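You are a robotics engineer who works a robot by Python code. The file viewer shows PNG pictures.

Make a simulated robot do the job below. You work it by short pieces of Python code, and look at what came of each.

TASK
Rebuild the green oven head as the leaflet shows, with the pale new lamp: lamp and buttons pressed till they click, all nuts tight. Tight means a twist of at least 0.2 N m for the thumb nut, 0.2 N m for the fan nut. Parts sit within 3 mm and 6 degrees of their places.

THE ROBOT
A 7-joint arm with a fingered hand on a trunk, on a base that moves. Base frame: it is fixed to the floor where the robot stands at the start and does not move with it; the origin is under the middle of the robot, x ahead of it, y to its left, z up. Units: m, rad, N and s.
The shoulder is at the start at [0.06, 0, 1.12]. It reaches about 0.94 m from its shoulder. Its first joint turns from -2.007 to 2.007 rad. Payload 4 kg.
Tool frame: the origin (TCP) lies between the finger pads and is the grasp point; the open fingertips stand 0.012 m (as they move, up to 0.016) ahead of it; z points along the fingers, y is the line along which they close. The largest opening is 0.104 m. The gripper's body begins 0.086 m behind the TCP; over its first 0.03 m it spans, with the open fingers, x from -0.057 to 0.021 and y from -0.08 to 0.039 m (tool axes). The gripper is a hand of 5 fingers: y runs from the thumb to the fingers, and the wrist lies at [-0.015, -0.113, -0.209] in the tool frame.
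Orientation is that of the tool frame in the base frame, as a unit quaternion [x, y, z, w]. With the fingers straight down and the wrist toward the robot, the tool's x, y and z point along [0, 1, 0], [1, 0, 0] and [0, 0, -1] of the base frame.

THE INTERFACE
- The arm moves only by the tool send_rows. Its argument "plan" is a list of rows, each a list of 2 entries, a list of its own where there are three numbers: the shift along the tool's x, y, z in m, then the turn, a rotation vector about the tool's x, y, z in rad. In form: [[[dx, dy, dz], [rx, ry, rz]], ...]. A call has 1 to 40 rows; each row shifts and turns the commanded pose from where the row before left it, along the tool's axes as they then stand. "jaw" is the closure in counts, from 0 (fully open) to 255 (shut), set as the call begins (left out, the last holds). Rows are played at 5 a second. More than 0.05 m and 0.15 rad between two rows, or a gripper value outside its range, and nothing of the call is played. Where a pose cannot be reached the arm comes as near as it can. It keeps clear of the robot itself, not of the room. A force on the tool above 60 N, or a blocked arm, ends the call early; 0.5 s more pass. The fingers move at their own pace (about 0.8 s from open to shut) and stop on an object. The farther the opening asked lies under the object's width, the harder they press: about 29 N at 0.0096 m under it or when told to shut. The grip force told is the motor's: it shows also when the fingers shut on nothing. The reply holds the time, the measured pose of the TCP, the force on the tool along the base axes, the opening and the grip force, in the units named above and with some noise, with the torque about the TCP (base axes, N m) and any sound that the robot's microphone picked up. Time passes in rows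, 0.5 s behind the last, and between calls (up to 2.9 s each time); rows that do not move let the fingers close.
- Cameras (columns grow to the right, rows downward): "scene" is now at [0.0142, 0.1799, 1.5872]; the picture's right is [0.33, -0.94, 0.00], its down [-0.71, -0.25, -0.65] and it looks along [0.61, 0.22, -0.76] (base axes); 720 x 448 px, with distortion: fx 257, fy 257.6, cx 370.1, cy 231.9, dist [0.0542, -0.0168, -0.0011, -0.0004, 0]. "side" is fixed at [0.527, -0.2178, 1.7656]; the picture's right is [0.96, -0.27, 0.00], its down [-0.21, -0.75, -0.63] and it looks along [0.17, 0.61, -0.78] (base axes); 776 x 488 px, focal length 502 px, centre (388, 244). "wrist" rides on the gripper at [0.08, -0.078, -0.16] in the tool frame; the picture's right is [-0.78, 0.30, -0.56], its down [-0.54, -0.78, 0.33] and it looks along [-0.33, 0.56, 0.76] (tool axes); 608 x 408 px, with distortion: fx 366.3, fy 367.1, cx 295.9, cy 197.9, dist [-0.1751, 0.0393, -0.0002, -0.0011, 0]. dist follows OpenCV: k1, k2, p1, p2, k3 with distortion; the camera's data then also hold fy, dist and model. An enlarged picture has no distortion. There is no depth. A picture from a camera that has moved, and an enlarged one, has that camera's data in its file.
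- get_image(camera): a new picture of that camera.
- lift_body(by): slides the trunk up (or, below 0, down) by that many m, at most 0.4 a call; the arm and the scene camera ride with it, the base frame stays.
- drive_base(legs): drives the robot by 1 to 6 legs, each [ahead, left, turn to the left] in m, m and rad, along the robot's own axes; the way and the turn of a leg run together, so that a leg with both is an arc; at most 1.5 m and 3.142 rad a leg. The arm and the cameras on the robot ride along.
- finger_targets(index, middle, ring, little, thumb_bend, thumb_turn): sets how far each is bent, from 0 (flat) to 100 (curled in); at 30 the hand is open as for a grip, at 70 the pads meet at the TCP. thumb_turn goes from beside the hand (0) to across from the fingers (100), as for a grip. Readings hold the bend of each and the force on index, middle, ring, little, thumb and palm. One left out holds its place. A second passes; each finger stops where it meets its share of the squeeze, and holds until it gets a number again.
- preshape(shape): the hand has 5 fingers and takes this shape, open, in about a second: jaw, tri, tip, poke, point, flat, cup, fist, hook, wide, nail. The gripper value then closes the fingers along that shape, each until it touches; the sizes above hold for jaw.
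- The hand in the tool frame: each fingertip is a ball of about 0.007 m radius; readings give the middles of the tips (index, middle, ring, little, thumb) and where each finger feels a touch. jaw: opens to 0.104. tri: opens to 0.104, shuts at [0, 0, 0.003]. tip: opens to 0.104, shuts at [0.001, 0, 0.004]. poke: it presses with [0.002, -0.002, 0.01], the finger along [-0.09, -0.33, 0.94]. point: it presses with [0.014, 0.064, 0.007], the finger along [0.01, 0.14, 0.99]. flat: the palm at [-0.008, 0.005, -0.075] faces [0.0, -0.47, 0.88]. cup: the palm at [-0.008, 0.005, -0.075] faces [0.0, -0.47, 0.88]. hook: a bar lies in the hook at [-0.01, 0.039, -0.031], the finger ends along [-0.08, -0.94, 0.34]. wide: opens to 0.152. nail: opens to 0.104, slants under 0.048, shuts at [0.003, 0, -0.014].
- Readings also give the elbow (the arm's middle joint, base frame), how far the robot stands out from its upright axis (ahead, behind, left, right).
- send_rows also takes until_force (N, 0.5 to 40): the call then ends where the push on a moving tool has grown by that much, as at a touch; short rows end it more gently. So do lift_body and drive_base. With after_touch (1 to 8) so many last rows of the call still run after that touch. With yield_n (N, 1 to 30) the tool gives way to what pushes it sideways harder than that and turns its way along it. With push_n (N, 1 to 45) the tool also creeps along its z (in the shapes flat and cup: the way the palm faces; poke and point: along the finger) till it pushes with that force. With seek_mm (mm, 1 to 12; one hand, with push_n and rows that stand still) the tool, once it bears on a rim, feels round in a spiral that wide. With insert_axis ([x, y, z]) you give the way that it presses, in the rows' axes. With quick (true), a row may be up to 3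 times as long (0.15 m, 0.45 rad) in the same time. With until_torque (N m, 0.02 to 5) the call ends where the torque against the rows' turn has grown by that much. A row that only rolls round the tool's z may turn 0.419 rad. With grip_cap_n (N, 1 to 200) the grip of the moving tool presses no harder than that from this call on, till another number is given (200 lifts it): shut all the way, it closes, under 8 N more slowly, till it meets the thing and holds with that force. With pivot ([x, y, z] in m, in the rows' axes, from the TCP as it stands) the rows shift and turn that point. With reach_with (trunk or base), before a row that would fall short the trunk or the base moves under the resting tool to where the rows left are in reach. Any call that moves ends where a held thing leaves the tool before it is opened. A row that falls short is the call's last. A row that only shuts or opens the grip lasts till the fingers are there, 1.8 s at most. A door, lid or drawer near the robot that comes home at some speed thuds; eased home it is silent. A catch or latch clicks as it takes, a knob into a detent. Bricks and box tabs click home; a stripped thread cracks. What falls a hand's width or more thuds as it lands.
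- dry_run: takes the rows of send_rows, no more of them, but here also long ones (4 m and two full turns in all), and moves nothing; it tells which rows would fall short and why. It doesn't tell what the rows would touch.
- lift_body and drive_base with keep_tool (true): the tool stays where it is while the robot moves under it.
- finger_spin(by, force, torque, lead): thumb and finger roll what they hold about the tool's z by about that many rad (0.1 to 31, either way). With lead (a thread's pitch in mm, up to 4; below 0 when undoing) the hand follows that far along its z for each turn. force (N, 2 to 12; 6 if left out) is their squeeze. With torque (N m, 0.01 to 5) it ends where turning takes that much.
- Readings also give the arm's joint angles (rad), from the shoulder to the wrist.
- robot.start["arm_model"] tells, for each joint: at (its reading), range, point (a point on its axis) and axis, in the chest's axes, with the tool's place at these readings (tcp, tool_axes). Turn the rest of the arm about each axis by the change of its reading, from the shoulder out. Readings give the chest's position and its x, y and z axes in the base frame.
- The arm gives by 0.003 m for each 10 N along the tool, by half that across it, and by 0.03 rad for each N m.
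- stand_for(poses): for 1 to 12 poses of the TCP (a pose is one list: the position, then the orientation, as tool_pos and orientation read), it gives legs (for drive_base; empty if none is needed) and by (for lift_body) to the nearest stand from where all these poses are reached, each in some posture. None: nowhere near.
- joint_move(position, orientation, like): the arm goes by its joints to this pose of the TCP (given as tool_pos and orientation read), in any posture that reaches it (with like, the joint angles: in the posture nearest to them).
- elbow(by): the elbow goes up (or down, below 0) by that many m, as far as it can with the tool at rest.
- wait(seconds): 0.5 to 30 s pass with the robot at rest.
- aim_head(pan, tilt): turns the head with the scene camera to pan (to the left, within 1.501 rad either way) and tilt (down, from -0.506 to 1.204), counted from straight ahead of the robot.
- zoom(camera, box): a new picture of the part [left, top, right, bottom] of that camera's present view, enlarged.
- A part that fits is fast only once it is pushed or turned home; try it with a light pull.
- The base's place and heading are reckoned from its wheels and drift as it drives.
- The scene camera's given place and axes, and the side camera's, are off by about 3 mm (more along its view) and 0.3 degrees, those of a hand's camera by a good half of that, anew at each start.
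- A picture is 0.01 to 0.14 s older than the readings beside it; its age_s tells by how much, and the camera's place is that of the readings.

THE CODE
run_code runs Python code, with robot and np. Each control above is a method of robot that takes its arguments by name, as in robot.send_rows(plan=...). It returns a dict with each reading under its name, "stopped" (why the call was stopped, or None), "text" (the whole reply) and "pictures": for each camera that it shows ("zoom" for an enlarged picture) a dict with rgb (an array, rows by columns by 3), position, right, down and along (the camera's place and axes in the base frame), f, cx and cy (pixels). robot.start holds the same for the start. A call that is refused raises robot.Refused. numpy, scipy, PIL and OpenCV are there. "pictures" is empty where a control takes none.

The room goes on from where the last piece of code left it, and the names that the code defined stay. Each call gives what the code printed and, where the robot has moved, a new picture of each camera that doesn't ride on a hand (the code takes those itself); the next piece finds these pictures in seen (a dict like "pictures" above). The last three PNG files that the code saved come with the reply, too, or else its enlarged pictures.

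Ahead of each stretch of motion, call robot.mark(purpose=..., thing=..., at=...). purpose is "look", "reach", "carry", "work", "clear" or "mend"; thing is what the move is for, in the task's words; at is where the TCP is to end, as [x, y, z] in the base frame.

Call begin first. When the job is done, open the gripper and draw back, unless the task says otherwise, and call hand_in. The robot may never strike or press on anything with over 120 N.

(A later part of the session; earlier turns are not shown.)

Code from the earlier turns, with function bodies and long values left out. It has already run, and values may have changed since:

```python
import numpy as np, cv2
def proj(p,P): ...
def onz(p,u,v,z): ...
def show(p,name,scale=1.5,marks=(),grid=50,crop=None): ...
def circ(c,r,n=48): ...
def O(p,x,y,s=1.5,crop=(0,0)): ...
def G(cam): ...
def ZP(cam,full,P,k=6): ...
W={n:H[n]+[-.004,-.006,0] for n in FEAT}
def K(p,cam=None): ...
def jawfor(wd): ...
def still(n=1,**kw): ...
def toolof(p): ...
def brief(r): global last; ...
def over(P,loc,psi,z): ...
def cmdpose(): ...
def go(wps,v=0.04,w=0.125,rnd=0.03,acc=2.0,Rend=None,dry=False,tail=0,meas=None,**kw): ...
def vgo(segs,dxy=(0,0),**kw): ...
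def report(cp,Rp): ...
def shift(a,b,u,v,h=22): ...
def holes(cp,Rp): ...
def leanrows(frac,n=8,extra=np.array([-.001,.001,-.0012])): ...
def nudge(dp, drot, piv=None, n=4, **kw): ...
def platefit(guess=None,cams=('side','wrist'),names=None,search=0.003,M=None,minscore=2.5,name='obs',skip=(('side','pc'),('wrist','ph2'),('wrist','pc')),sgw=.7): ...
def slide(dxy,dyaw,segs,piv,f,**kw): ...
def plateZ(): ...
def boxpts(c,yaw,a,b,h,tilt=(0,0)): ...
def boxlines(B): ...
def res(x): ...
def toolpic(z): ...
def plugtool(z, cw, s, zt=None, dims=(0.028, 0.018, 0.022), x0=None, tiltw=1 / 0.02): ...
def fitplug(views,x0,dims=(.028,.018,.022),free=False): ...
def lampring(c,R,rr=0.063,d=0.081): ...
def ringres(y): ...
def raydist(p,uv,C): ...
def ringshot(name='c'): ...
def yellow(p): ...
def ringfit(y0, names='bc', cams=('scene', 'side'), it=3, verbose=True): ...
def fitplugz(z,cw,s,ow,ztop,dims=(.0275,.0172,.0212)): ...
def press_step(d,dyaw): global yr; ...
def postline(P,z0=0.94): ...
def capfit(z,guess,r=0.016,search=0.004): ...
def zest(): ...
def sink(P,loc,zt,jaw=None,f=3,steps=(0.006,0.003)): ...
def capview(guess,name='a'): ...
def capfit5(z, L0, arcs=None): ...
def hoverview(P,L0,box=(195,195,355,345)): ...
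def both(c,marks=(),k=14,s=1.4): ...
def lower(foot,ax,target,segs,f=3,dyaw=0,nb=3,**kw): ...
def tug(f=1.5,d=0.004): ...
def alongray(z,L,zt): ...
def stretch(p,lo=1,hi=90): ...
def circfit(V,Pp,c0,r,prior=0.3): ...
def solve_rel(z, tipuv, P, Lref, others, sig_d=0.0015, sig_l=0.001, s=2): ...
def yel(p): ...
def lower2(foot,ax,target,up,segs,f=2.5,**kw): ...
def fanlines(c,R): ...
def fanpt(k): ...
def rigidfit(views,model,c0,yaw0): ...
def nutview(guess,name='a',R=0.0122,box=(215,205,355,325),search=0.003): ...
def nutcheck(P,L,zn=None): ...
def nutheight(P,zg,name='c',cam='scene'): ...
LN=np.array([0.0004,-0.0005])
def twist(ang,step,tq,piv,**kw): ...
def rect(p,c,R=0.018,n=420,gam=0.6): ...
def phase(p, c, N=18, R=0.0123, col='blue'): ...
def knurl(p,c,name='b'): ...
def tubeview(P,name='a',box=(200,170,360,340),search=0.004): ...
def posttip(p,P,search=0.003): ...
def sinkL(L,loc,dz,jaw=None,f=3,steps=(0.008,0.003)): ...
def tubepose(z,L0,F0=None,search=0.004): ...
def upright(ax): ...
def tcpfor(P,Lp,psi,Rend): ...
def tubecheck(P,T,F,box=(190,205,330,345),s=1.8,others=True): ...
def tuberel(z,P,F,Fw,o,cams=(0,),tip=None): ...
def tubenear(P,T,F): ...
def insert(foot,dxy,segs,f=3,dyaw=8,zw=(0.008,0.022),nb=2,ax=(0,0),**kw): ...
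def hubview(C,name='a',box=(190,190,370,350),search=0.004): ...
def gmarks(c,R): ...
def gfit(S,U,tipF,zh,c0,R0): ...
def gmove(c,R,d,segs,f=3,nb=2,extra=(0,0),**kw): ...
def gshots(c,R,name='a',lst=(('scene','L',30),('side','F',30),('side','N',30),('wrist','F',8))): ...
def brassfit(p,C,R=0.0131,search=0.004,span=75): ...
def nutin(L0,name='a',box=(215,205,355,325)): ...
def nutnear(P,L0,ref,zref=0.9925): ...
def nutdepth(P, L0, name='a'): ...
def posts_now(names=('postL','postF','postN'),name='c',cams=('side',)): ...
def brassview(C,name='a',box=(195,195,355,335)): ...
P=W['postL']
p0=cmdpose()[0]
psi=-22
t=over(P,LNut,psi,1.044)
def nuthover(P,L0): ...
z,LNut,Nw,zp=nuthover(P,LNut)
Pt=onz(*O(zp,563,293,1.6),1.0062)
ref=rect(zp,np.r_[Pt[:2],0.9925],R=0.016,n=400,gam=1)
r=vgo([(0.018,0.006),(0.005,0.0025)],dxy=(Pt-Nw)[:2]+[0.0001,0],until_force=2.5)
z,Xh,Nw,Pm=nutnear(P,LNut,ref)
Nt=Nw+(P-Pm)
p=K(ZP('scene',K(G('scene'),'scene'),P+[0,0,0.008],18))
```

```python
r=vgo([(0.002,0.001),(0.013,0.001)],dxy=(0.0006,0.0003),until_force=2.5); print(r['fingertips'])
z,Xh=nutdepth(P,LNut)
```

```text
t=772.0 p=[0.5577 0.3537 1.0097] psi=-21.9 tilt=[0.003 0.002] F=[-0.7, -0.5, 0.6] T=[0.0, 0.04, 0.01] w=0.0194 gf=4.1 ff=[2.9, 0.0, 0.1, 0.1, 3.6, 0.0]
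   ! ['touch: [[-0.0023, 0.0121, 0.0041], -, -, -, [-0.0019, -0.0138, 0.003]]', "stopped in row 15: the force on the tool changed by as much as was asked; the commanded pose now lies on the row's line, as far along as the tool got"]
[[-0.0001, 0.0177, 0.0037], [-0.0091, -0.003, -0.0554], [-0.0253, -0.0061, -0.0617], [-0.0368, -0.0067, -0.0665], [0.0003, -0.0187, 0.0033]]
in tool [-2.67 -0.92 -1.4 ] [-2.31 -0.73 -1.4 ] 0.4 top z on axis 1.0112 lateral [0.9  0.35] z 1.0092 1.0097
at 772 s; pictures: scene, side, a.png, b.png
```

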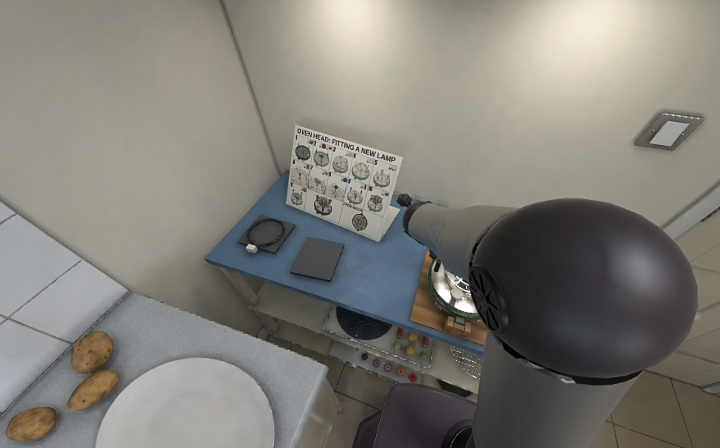

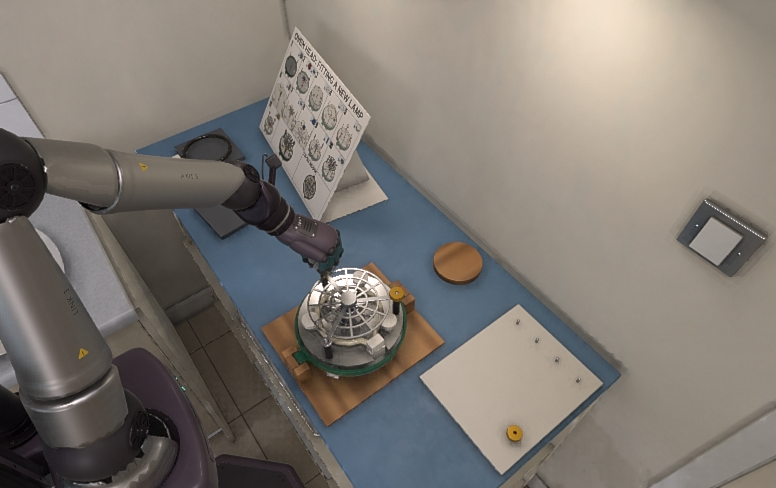

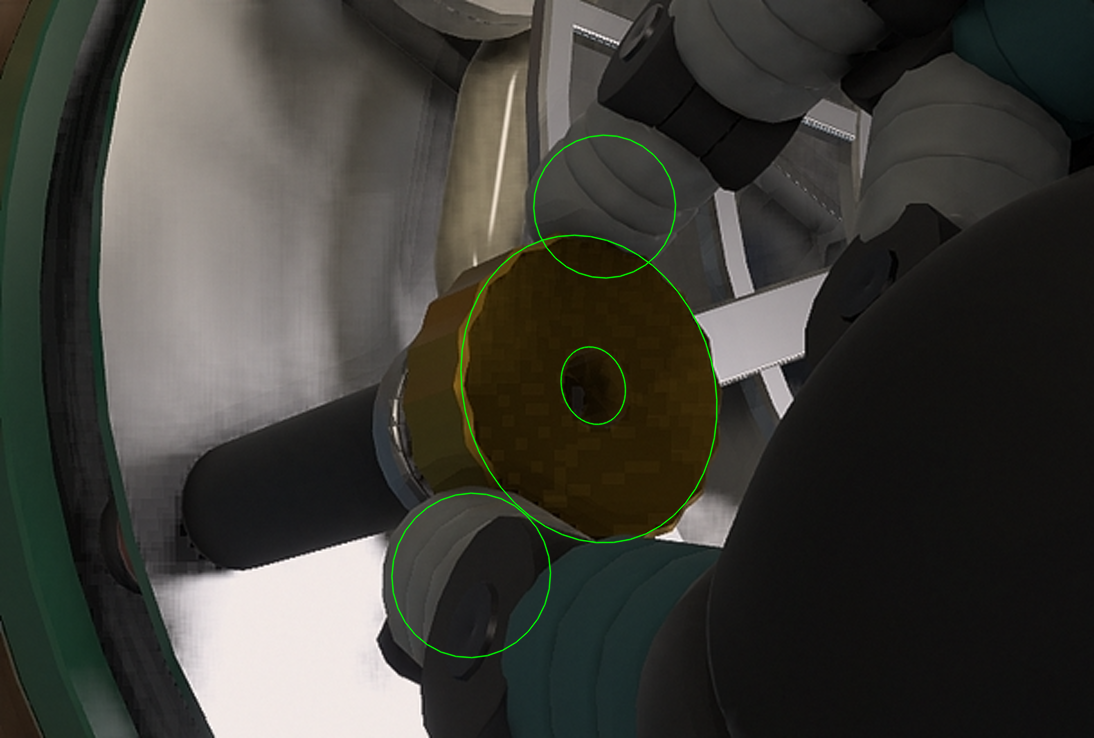

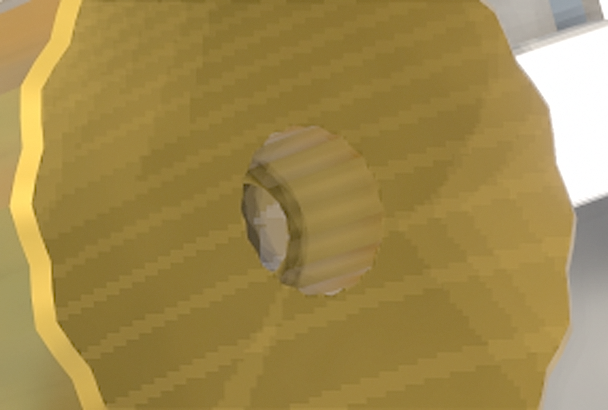

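```python
robot.mark(purpose='work',thing='thumb nut',at=[*P[:2],1.0058])
r=brief(robot.send_rows(plan=[[[0,0,0],[0,0,0]],[[-0.0023,0.0002,0],[0,0,0]]],jaw=jawfor(0.032)))
z,Xh=nutdepth(P,[0,-0.001,-0.0014])
```

```text
t=773.6 p=[0.5567 0.3506 1.01  ] psi=-21.9 tilt=[0.003 0.002] F=[-0.5, 0.3, -0.8] T=[-0.01, -0.03, 0.0] w=0.0299 gf=0.0 ff=[0.0, 0.0, 0.0, 0.0, 0.0, 0.0]
in tool [-0.   -1.35 -1.4 ] [-0.45 -1.19 -1.4 ] 0.4 top z on axis 1.01 lateral [-0.62 -0.24] z 1.0094 1.01
at 774 s; pictures: scene, side, a.png, b.png
```

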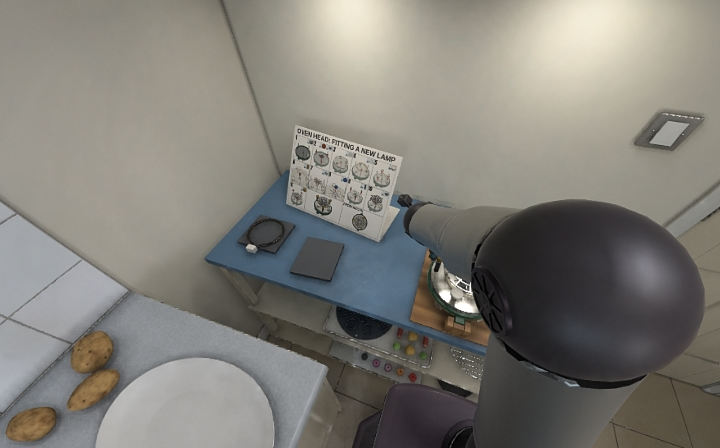

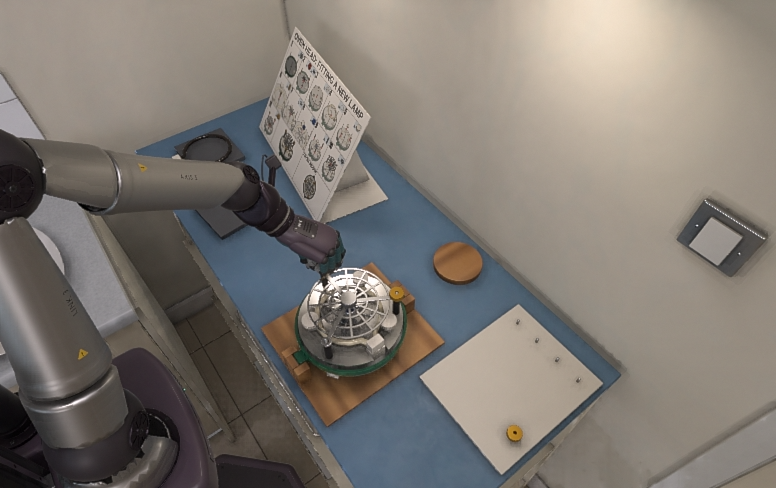

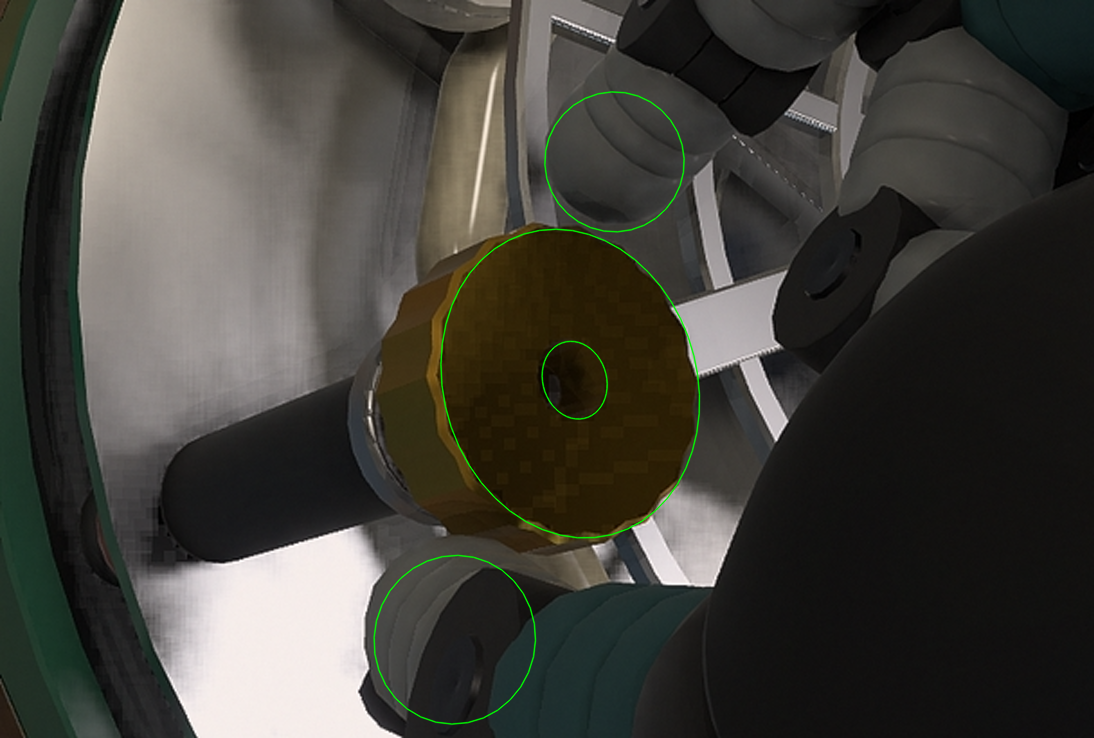

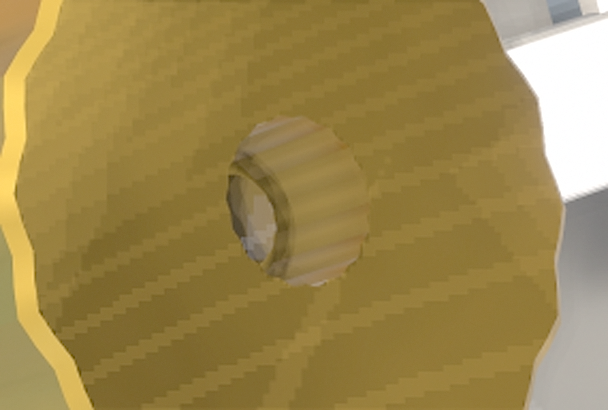

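```python
r=brief(robot.finger_spin(by=18.8,force=6,lead=1.0)); print(r['fingertips'])
z,Xh=nutdepth(P,[0,-0.001,-0.0014])
```

```text
t=831.0 p=[0.5574 0.3517 1.0077] psi=-21.9 tilt=[0.003 0.002] F=[-0.8, -0.6, 0.0] T=[-0.01, -0.02, -0.02] w=0.0293 gf=0.0 ff=[0.0, 0.0, 0.1, 0.0, 0.1, 0.0]
   ! ['mean force: [-0.73, 0.17, 0.09]', 'fingers rolled: 18.78', 'strokes: 28']
[[0.0069, 0.021, 0.0044], [-0.0078, -0.003, -0.0508], [-0.0252, -0.007, -0.0576], [-0.0365, -0.0079, -0.0637], [-0.008, -0.0216, 0.0027]]
in tool [ 0.31 -1.27 -1.4 ] [-0.31 -1.01 -1.4 ] 0.7 top z on axis 1.01 lateral [-0.05 -0.02] z 1.0077 1.0077
at 831 s; pictures: scene, side, a.png, b.png
```

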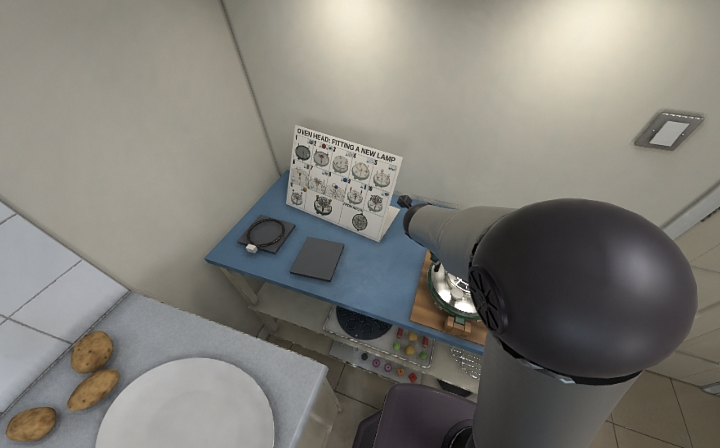

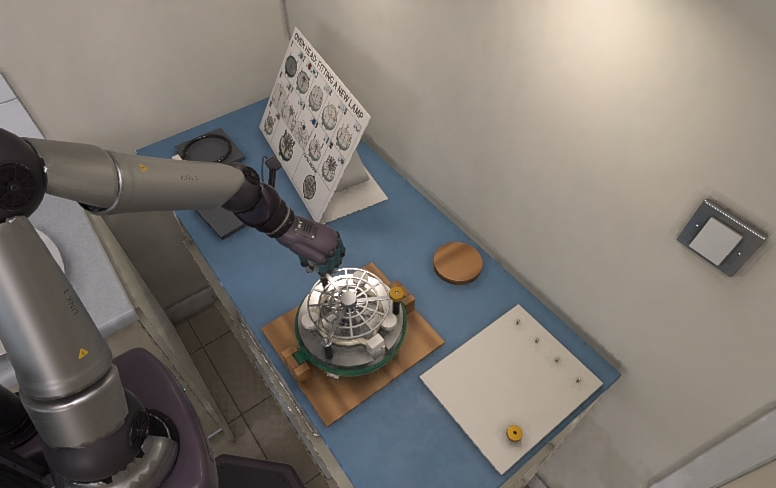

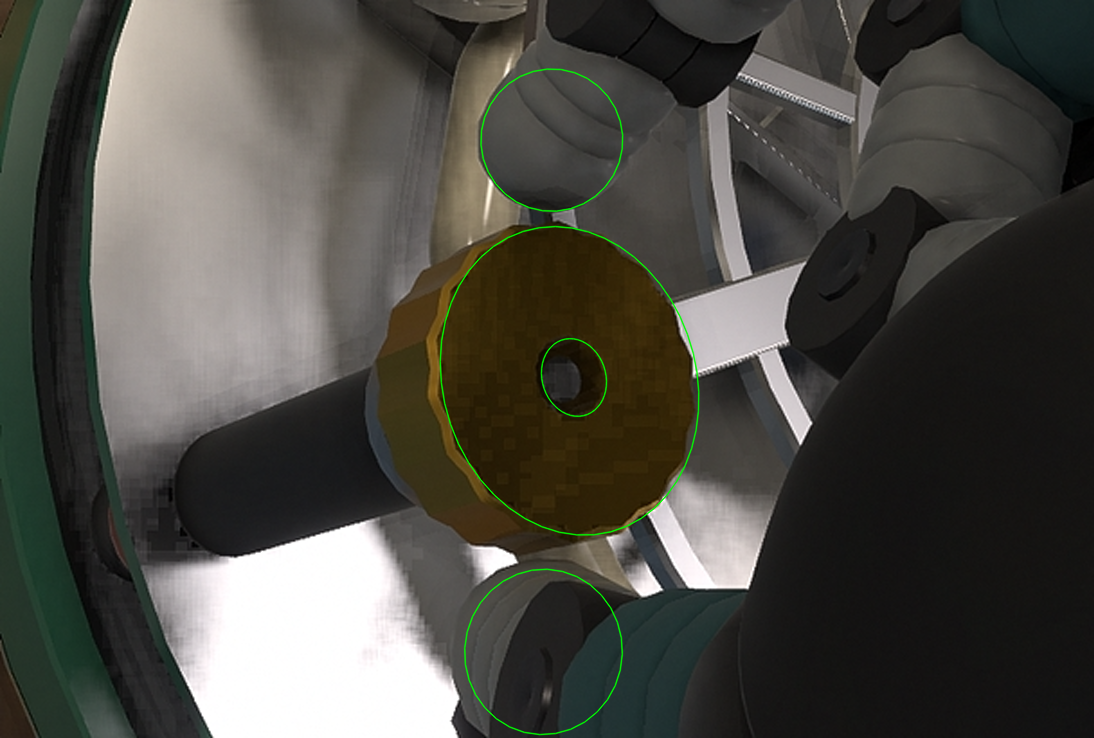

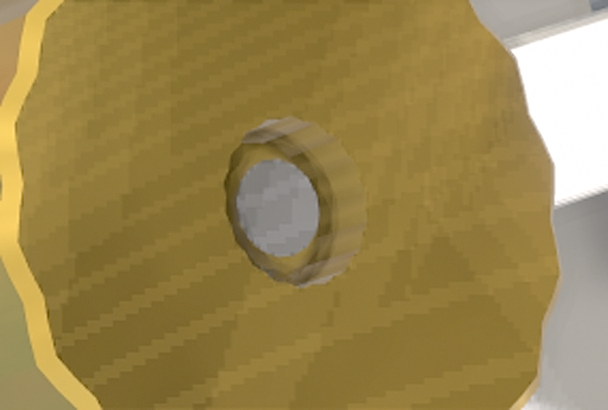

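```python
r=brief(robot.finger_spin(by=5.0,force=6,torque=0.04,lead=1.0)); print(r['fingertips'])
z,Xh=nutdepth(P,[0,-0.001,-0.001])
```

```text
t=836.3 p=[0.5577 0.3514 1.0072] psi=-21.9 tilt=[0.003 0.002] F=[0.3, -0.3, 0.0] T=[0.02, -0.01, -0.01] w=0.0303 gf=0.2 ff=[0.1, 0.0, 0.0, 0.0, 0.0, 0.1]
   ! ['mean force: [-1.81, 0.69, 0.23]', 'fingers rolled: 0.75', 'strokes: 1', 'stopped: the twist at the wrist rose to the torque asked for']
[[-0.0003, 0.0229, 0.0033], [-0.0093, -0.0028, -0.0521], [-0.0245, -0.0059, -0.0593], [-0.0373, -0.0072, -0.0649], [0.001, -0.0231, 0.0043]]
in tool [-0.02 -1.29 -1.  ] [-0.24 -0.67 -1.  ] 0.6 top z on axis 1.01 lateral [0.47 0.19] z 1.0072 1.0072
at 836 s; pictures: scene, side, a.png, b.png
```

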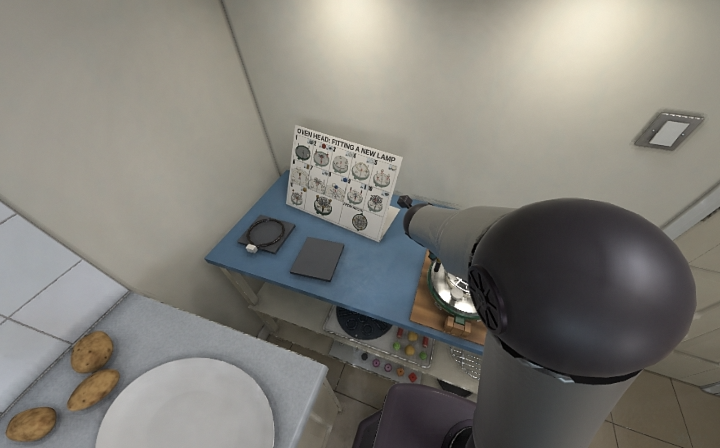

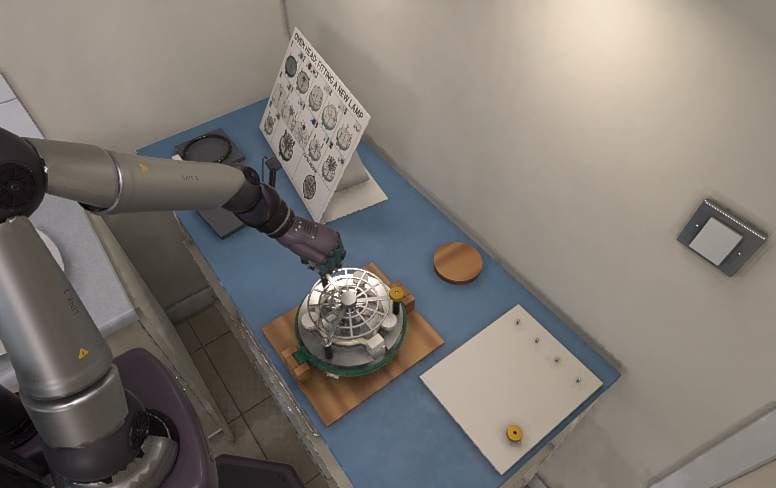

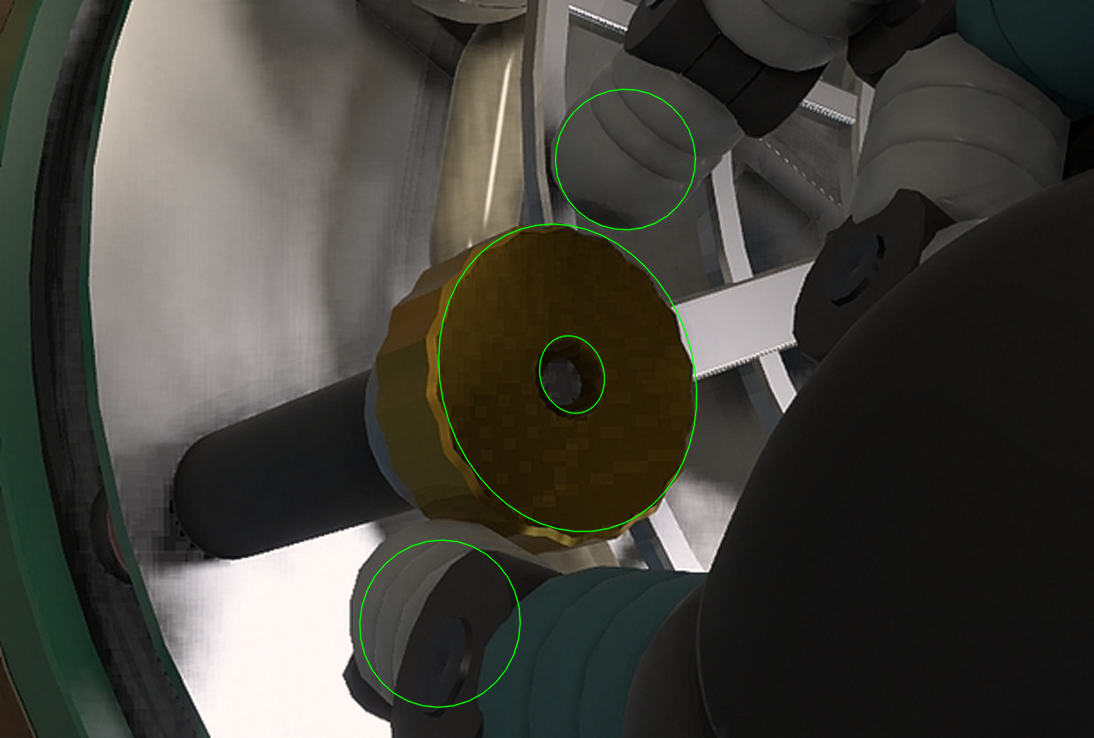

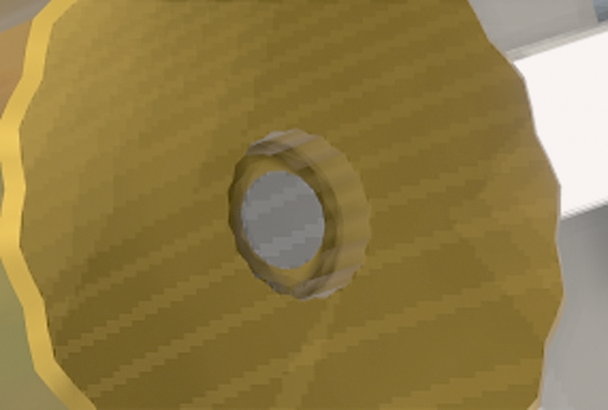

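```python
r=brief(robot.finger_spin(by=4.0,force=6,torque=0.08,lead=1.0)); print(r['fingertips'])
z,Xh=nutdepth(P,[0,-0.001,-0.001])
```

```text
t=860.6 p=[0.5574 0.3523 1.0052] psi=-22.4 tilt=[-0.002 -0.004] F=[-0.3, -0.7, 0.6] T=[-0.02, -0.01, 0.01] w=0.0442 gf=0.1 ff=[0.1, 0.0, 0.0, 0.1, 0.0, 0.0]
   ! ['fingers rolled: 3.718', 'strokes: 6', 'stopped: the twist at the wrist rose to the torque asked for']
[[-0.0003, 0.029, 0.0044], [-0.0092, -0.0044, -0.0469], [-0.025, -0.0064, -0.0562], [-0.0371, -0.0075, -0.062], [0.0, -0.0296, 0.0036]]
in tool [-0.38 -0.54 -1.  ] [-1.03  0.38 -1.  ] 0.6 top z on axis 1.0072 lateral [0.91 0.35] z 1.0053 1.0052
at 861 s; pictures: scene, side, a.png, b.png
```

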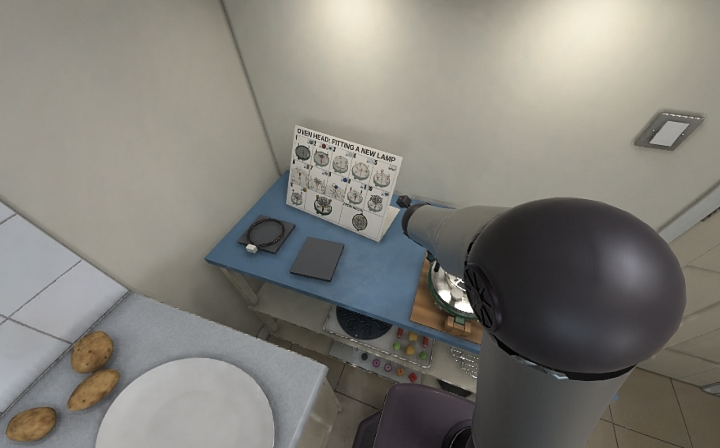

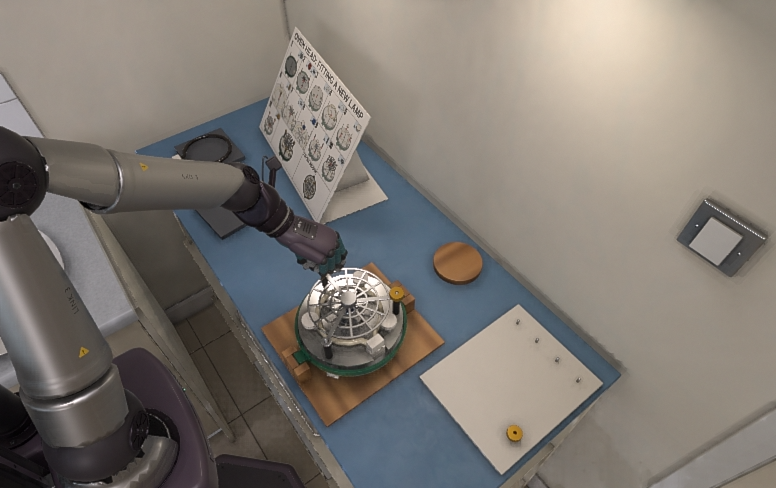

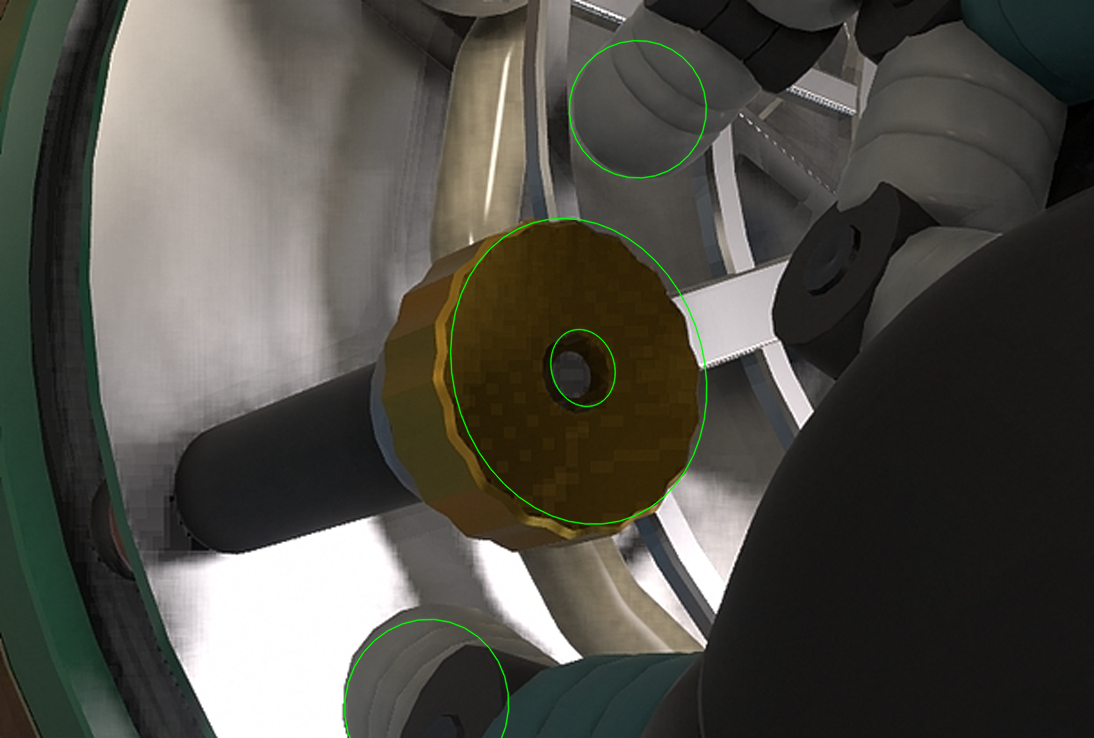

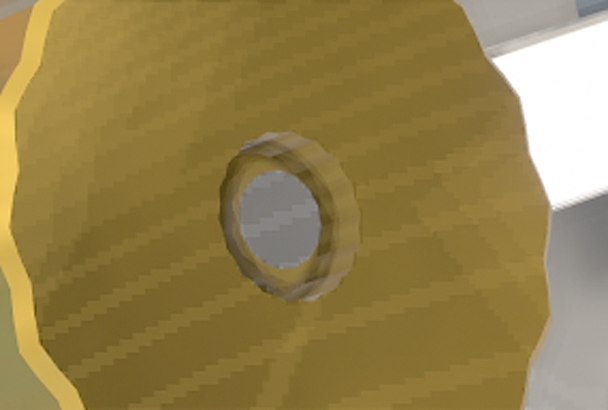

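```python
psi=-52; t=over(W['n2'],LN+[0,-0.0005],psi,0.912); p0=cmdpose()[0]
robot.mark(purpose='reach',thing='thumb nut',at=over(W['n2'],LN,psi,0.882)[:3])
r=go([[p0[0],p0[1],1.06,-23],[0.71,0.14,1.055,-40],[t[0],t[1],0.99,psi],t],meas=False)
z,L=brassview(W['n2'])
posts_now(cams=('scene',))
```

```text
t=864.9 p=[ 0.8161 -0.0051  0.9116] psi=-52.3 tilt=[0.002 0.001] F=[0.3, -0.6, 0.3] T=[-0.02, 0.01, 0.0] w=0.0442 gf=0.1 ff=[0.0, 0.0, 0.1, 0.0, 0.1, 0.0]
   q [0.019, 0.89, -0.538, 1.504, -0.255, 0.443, 1.182]
nut in tool [ 0.23 -2.63 27.86] 3.6 z 0.9113 0.9116 0.9112
scene postL [0.01 0.02 0.  ] 8.9
scene postF [-0.03 -0.13  0.  ] 8.1
scene postN [-0.13  0.01  0.  ] 7.0
at 865 s; pictures: scene, side, a.png, c.png
```

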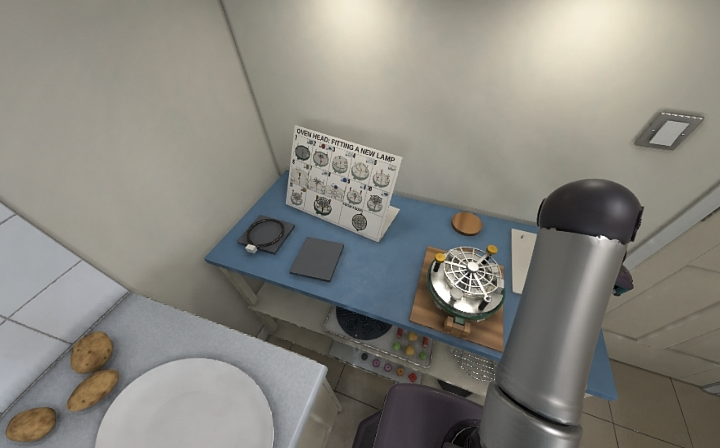

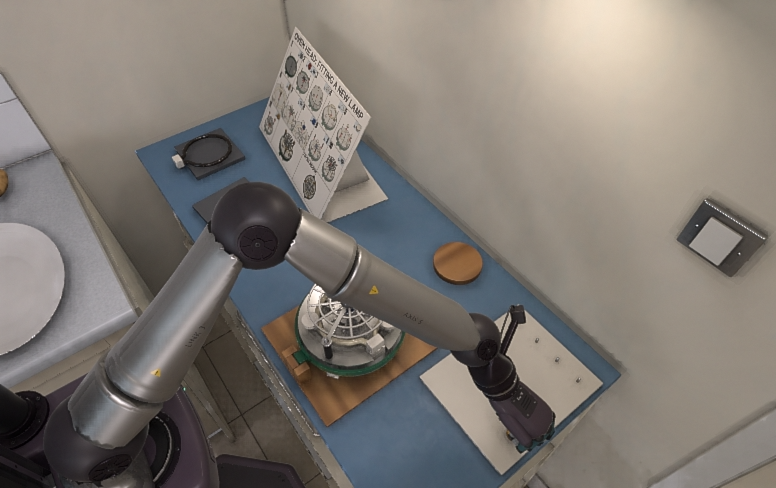

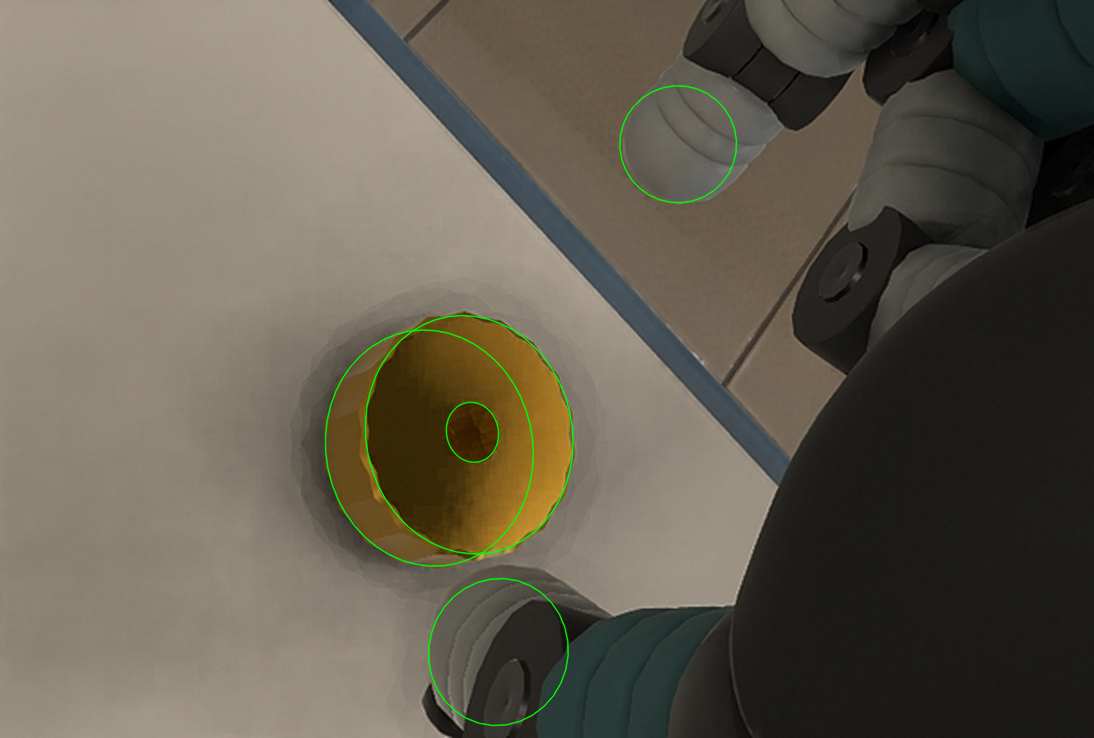

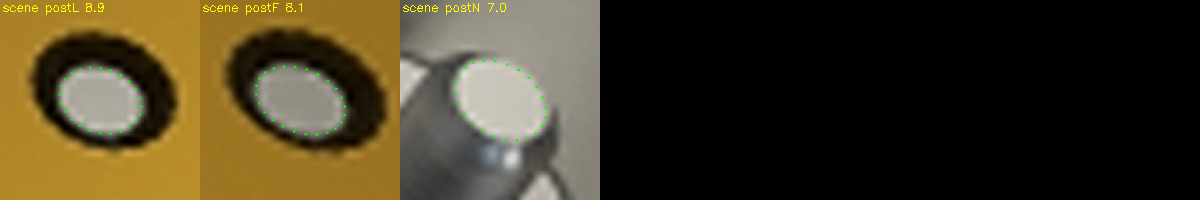

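```python
r=sinkL(L,np.array([0.0006,-0.0009]),zest()-0.8825,steps=(0.007,0.003))
z,L=brassview(W['n2'],box=(215,205,355,325))
```

```text
err [-1.36  1.14] down 29.0
t=866.7 p=[ 0.8156 -0.0024  0.882 ] psi=-52.3 tilt=[0.002 0.001] F=[-0.6, -0.8, 0.3] T=[0.0, -0.02, 0.01] w=0.0442 gf=0.0 ff=[0.0, 0.1, 0.0, 0.0, 0.0, 0.0]
nut in tool [ 1.06 -0.37 -1.88] 3.5 z 0.8815 0.882 0.8822
at 867 s; pictures: scene, side, a.png
```

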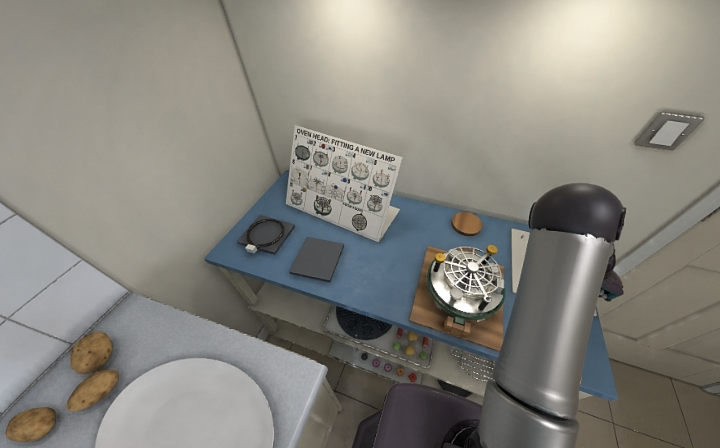

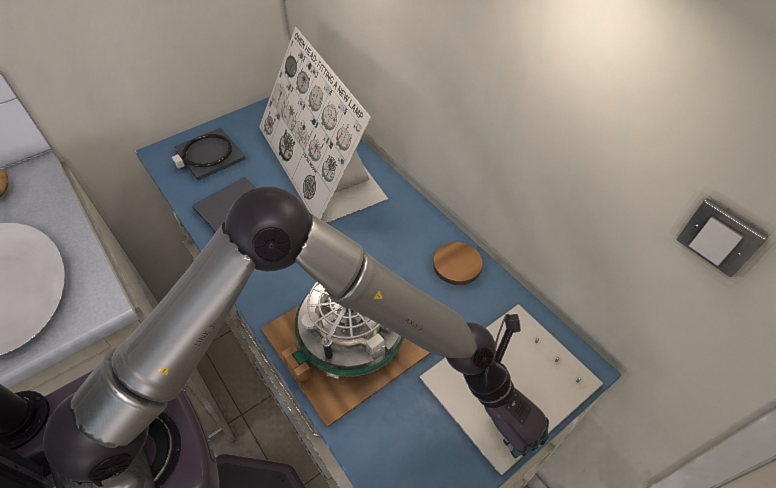

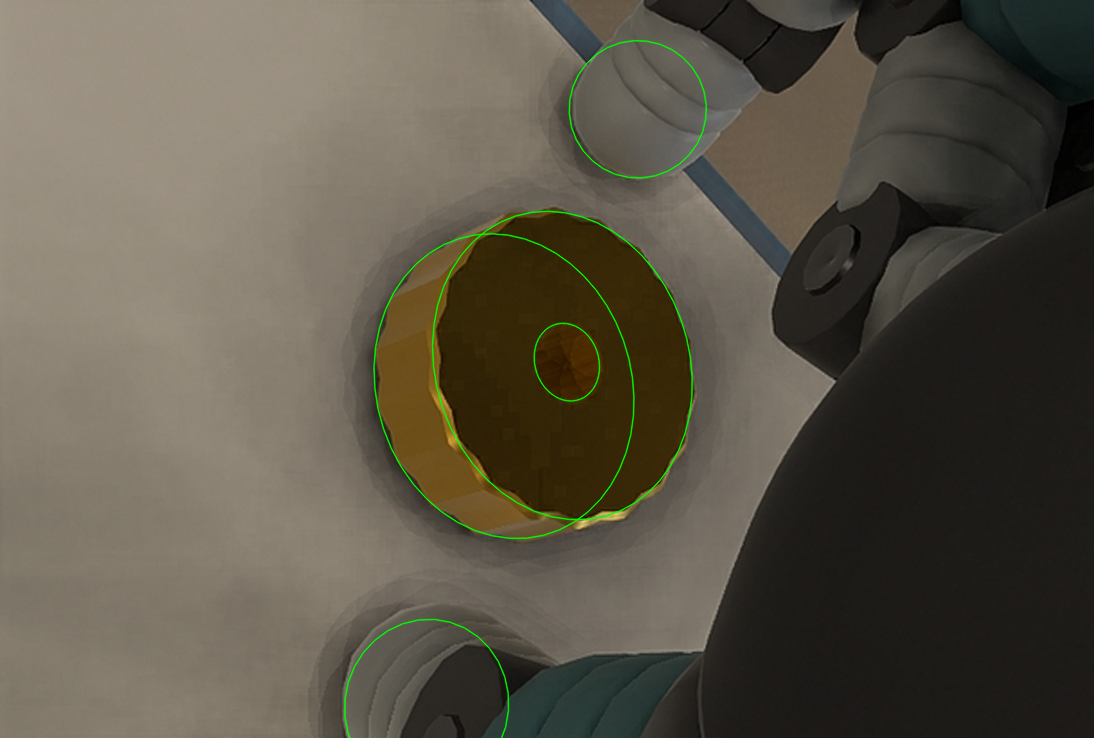

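```python
r=still(1,jaw=255,grip_cap_n=7); print(r['fingertips'])
P=W['postN']; robot.mark(purpose='carry',thing='thumb nut',at=[*P[:2],1.0095])
r=vgo([(0,1),(-0.004,0.004),(-0.021,0.011)]); print(r['fingertips'])
z,Xb,Xh=nutin([0.0005,-0.001,-0.0014]); LNut=Xh.copy(); p0=cmdpose()[0]
for psi in (-55,-65):
    t=over(P,LNut,psi,1.044)
    go([[p0[0]-0.003,p0[1]+0.003,1.0,-52],[0.68,0.1,1.056,(psi-52)/2],[t[0]+0.012,t[1]-0.01,1.054,psi],t,[t[0],t[1],1.005,psi]],meas=False,v=0.035,dry=True)
```

```text
t=868.5 p=[ 0.8156 -0.0024  0.8818] psi=-52.3 tilt=[0.002 0.001] F=[0.1, 0.2, -0.5] T=[-0.01, -0.03, -0.01] w=0.0202 gf=7.1 ff=[6.3, 0.0, 0.1, 0.0, 6.5, 0.0]
   ! ['mean force: [0.12, 0.18, 0.17]', 'touch: [[-0.0004, 0.0118, 0.0037], -, -, -, [0.0014, -0.0132, 0.003]]']
[[0.0007, 0.0164, 0.004], [-0.0093, -0.0032, -0.0536], [-0.0245, -0.007, -0.0607], [-0.0358, -0.0082, -0.0654], [-0.0002, -0.0184, 0.0037]]
t=869.9 p=[ 0.816  -0.0039  0.9067] psi=-52.1 tilt=[0.002 0.001] F=[0.3, -0.9, -1.0] T=[-0.02, 0.02, -0.02] w=0.0202 gf=7.0 ff=[7.0, 0.0, 0.0, 0.0, 7.0, 0.1]
   ! ['touch: [[-0.0001, 0.0121, 0.0042], -, -, -, [0.0008, -0.0132, 0.0033]]']
[[0.0001, 0.0163, 0.0041], [-0.0087, -0.002, -0.0592], [-0.0258, -0.0048, -0.0654], [-0.0371, -0.0056, -0.0702], [-0.0002, -0.0184, 0.0037]]
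nut in tool: outline [ 0.97 -1.27 -1.4 ] 2.8 bore [ 0.89 -0.9  -1.4 ] 0.7
16 every row is in reach
fingertips at the last pose, as now bent (base frame): [[0.542, 0.186, 1.001], [0.525, 0.196, 1.064], [0.51, 0.188, 1.071], [0.499, 0.182, 1.075], [0.522, 0.214, 1.002]]
16 every row is in reach
fingertips at the last pose, as now bent (base frame): [[0.539, 0.184, 1.001], [0.525, 0.197, 1.064], [0.508, 0.193, 1.071], [0.497, 0.189, 1.075], [0.525, 0.216, 1.002]]
at 870 s; pictures: scene, side, a.png
```

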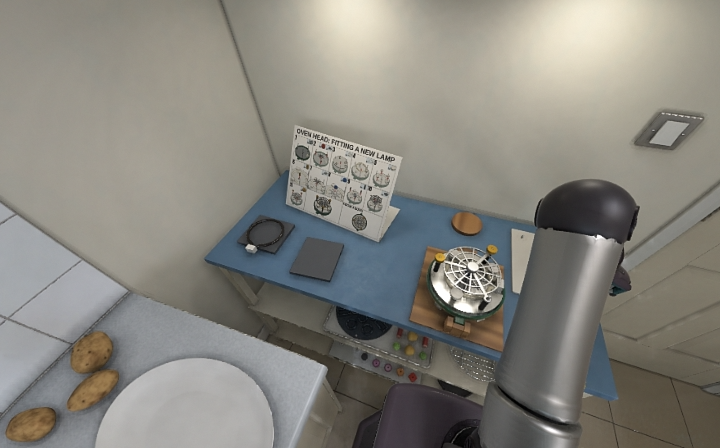

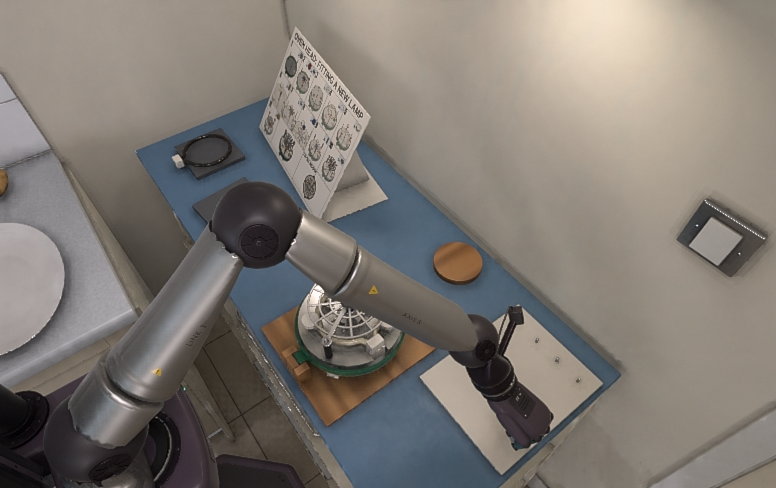

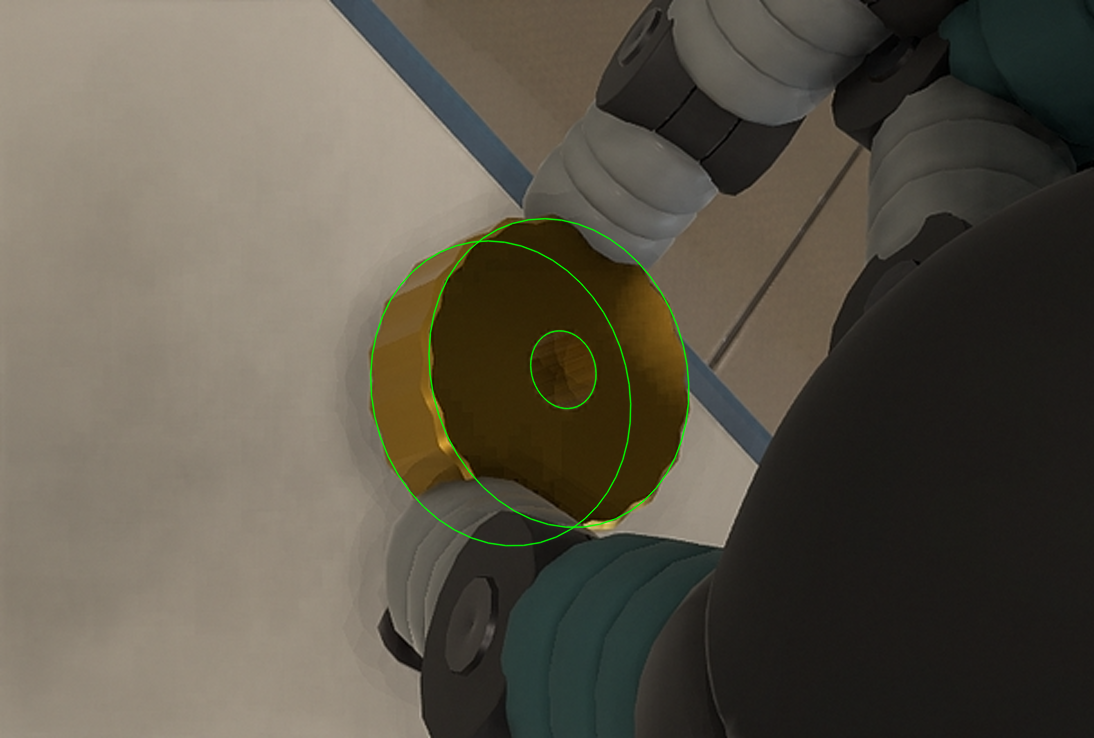

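```python
psi=-62; t=over(P,LNut,psi,1.044)
r=go([[p0[0]-0.003,p0[1]+0.003,1.0,-52],[0.68,0.1,1.056,(psi-52)/2],[t[0]+0.012,t[1]-0.01,1.054,psi],t],meas=False,v=0.035); print(r['fingertips'])
z,LNut,Nw,zp=nuthover(P,LNut)
p=K(ZP('scene',K(G('scene'),'scene'),P+[0,0,0.02],16)); show(p,'c',1.2,grid=0,marks=[circ(Nw,0.0131),circ(Nw,0.0033),circ(Nw-[0,0,0.0095],0.0134),circ(P,0.002)])
```

```text
t=873.8 p=[0.5312 0.1991 1.0434] psi=-61.9 tilt=[ 0.    -0.002] F=[0.5, -0.2, -0.9] T=[0.04, 0.0, 0.01] w=0.0202 gf=6.5 ff=[6.9, 0.0, 0.1, 0.0, 6.8, 0.1]
   ! ['touch: [[0.0001, 0.012, 0.0036], -, -, -, [0.0009, -0.0134, 0.0029]]']
   q [-0.977, 0.148, -0.67, 2.112, -0.613, 1.122, 2.075]
[[0.0001, 0.0163, 0.0041], [-0.0087, -0.002, -0.0592], [-0.0258, -0.0048, -0.0654], [-0.0371, -0.0056, -0.0702], [-0.0002, -0.0184, 0.0037]]
nut in tool: outline [ 1.14 -1.32 -1.4 ] 2.6 bore [ 1.07 -0.91 -1.4 ] 0.9
nut-post [ 0.03 -1.18 39.63] z 1.0444 1.0434 1.0442
predicted tip [535.5 306.8]
at 874 s; pictures: scene, side, a.png, b.png, c.png
```

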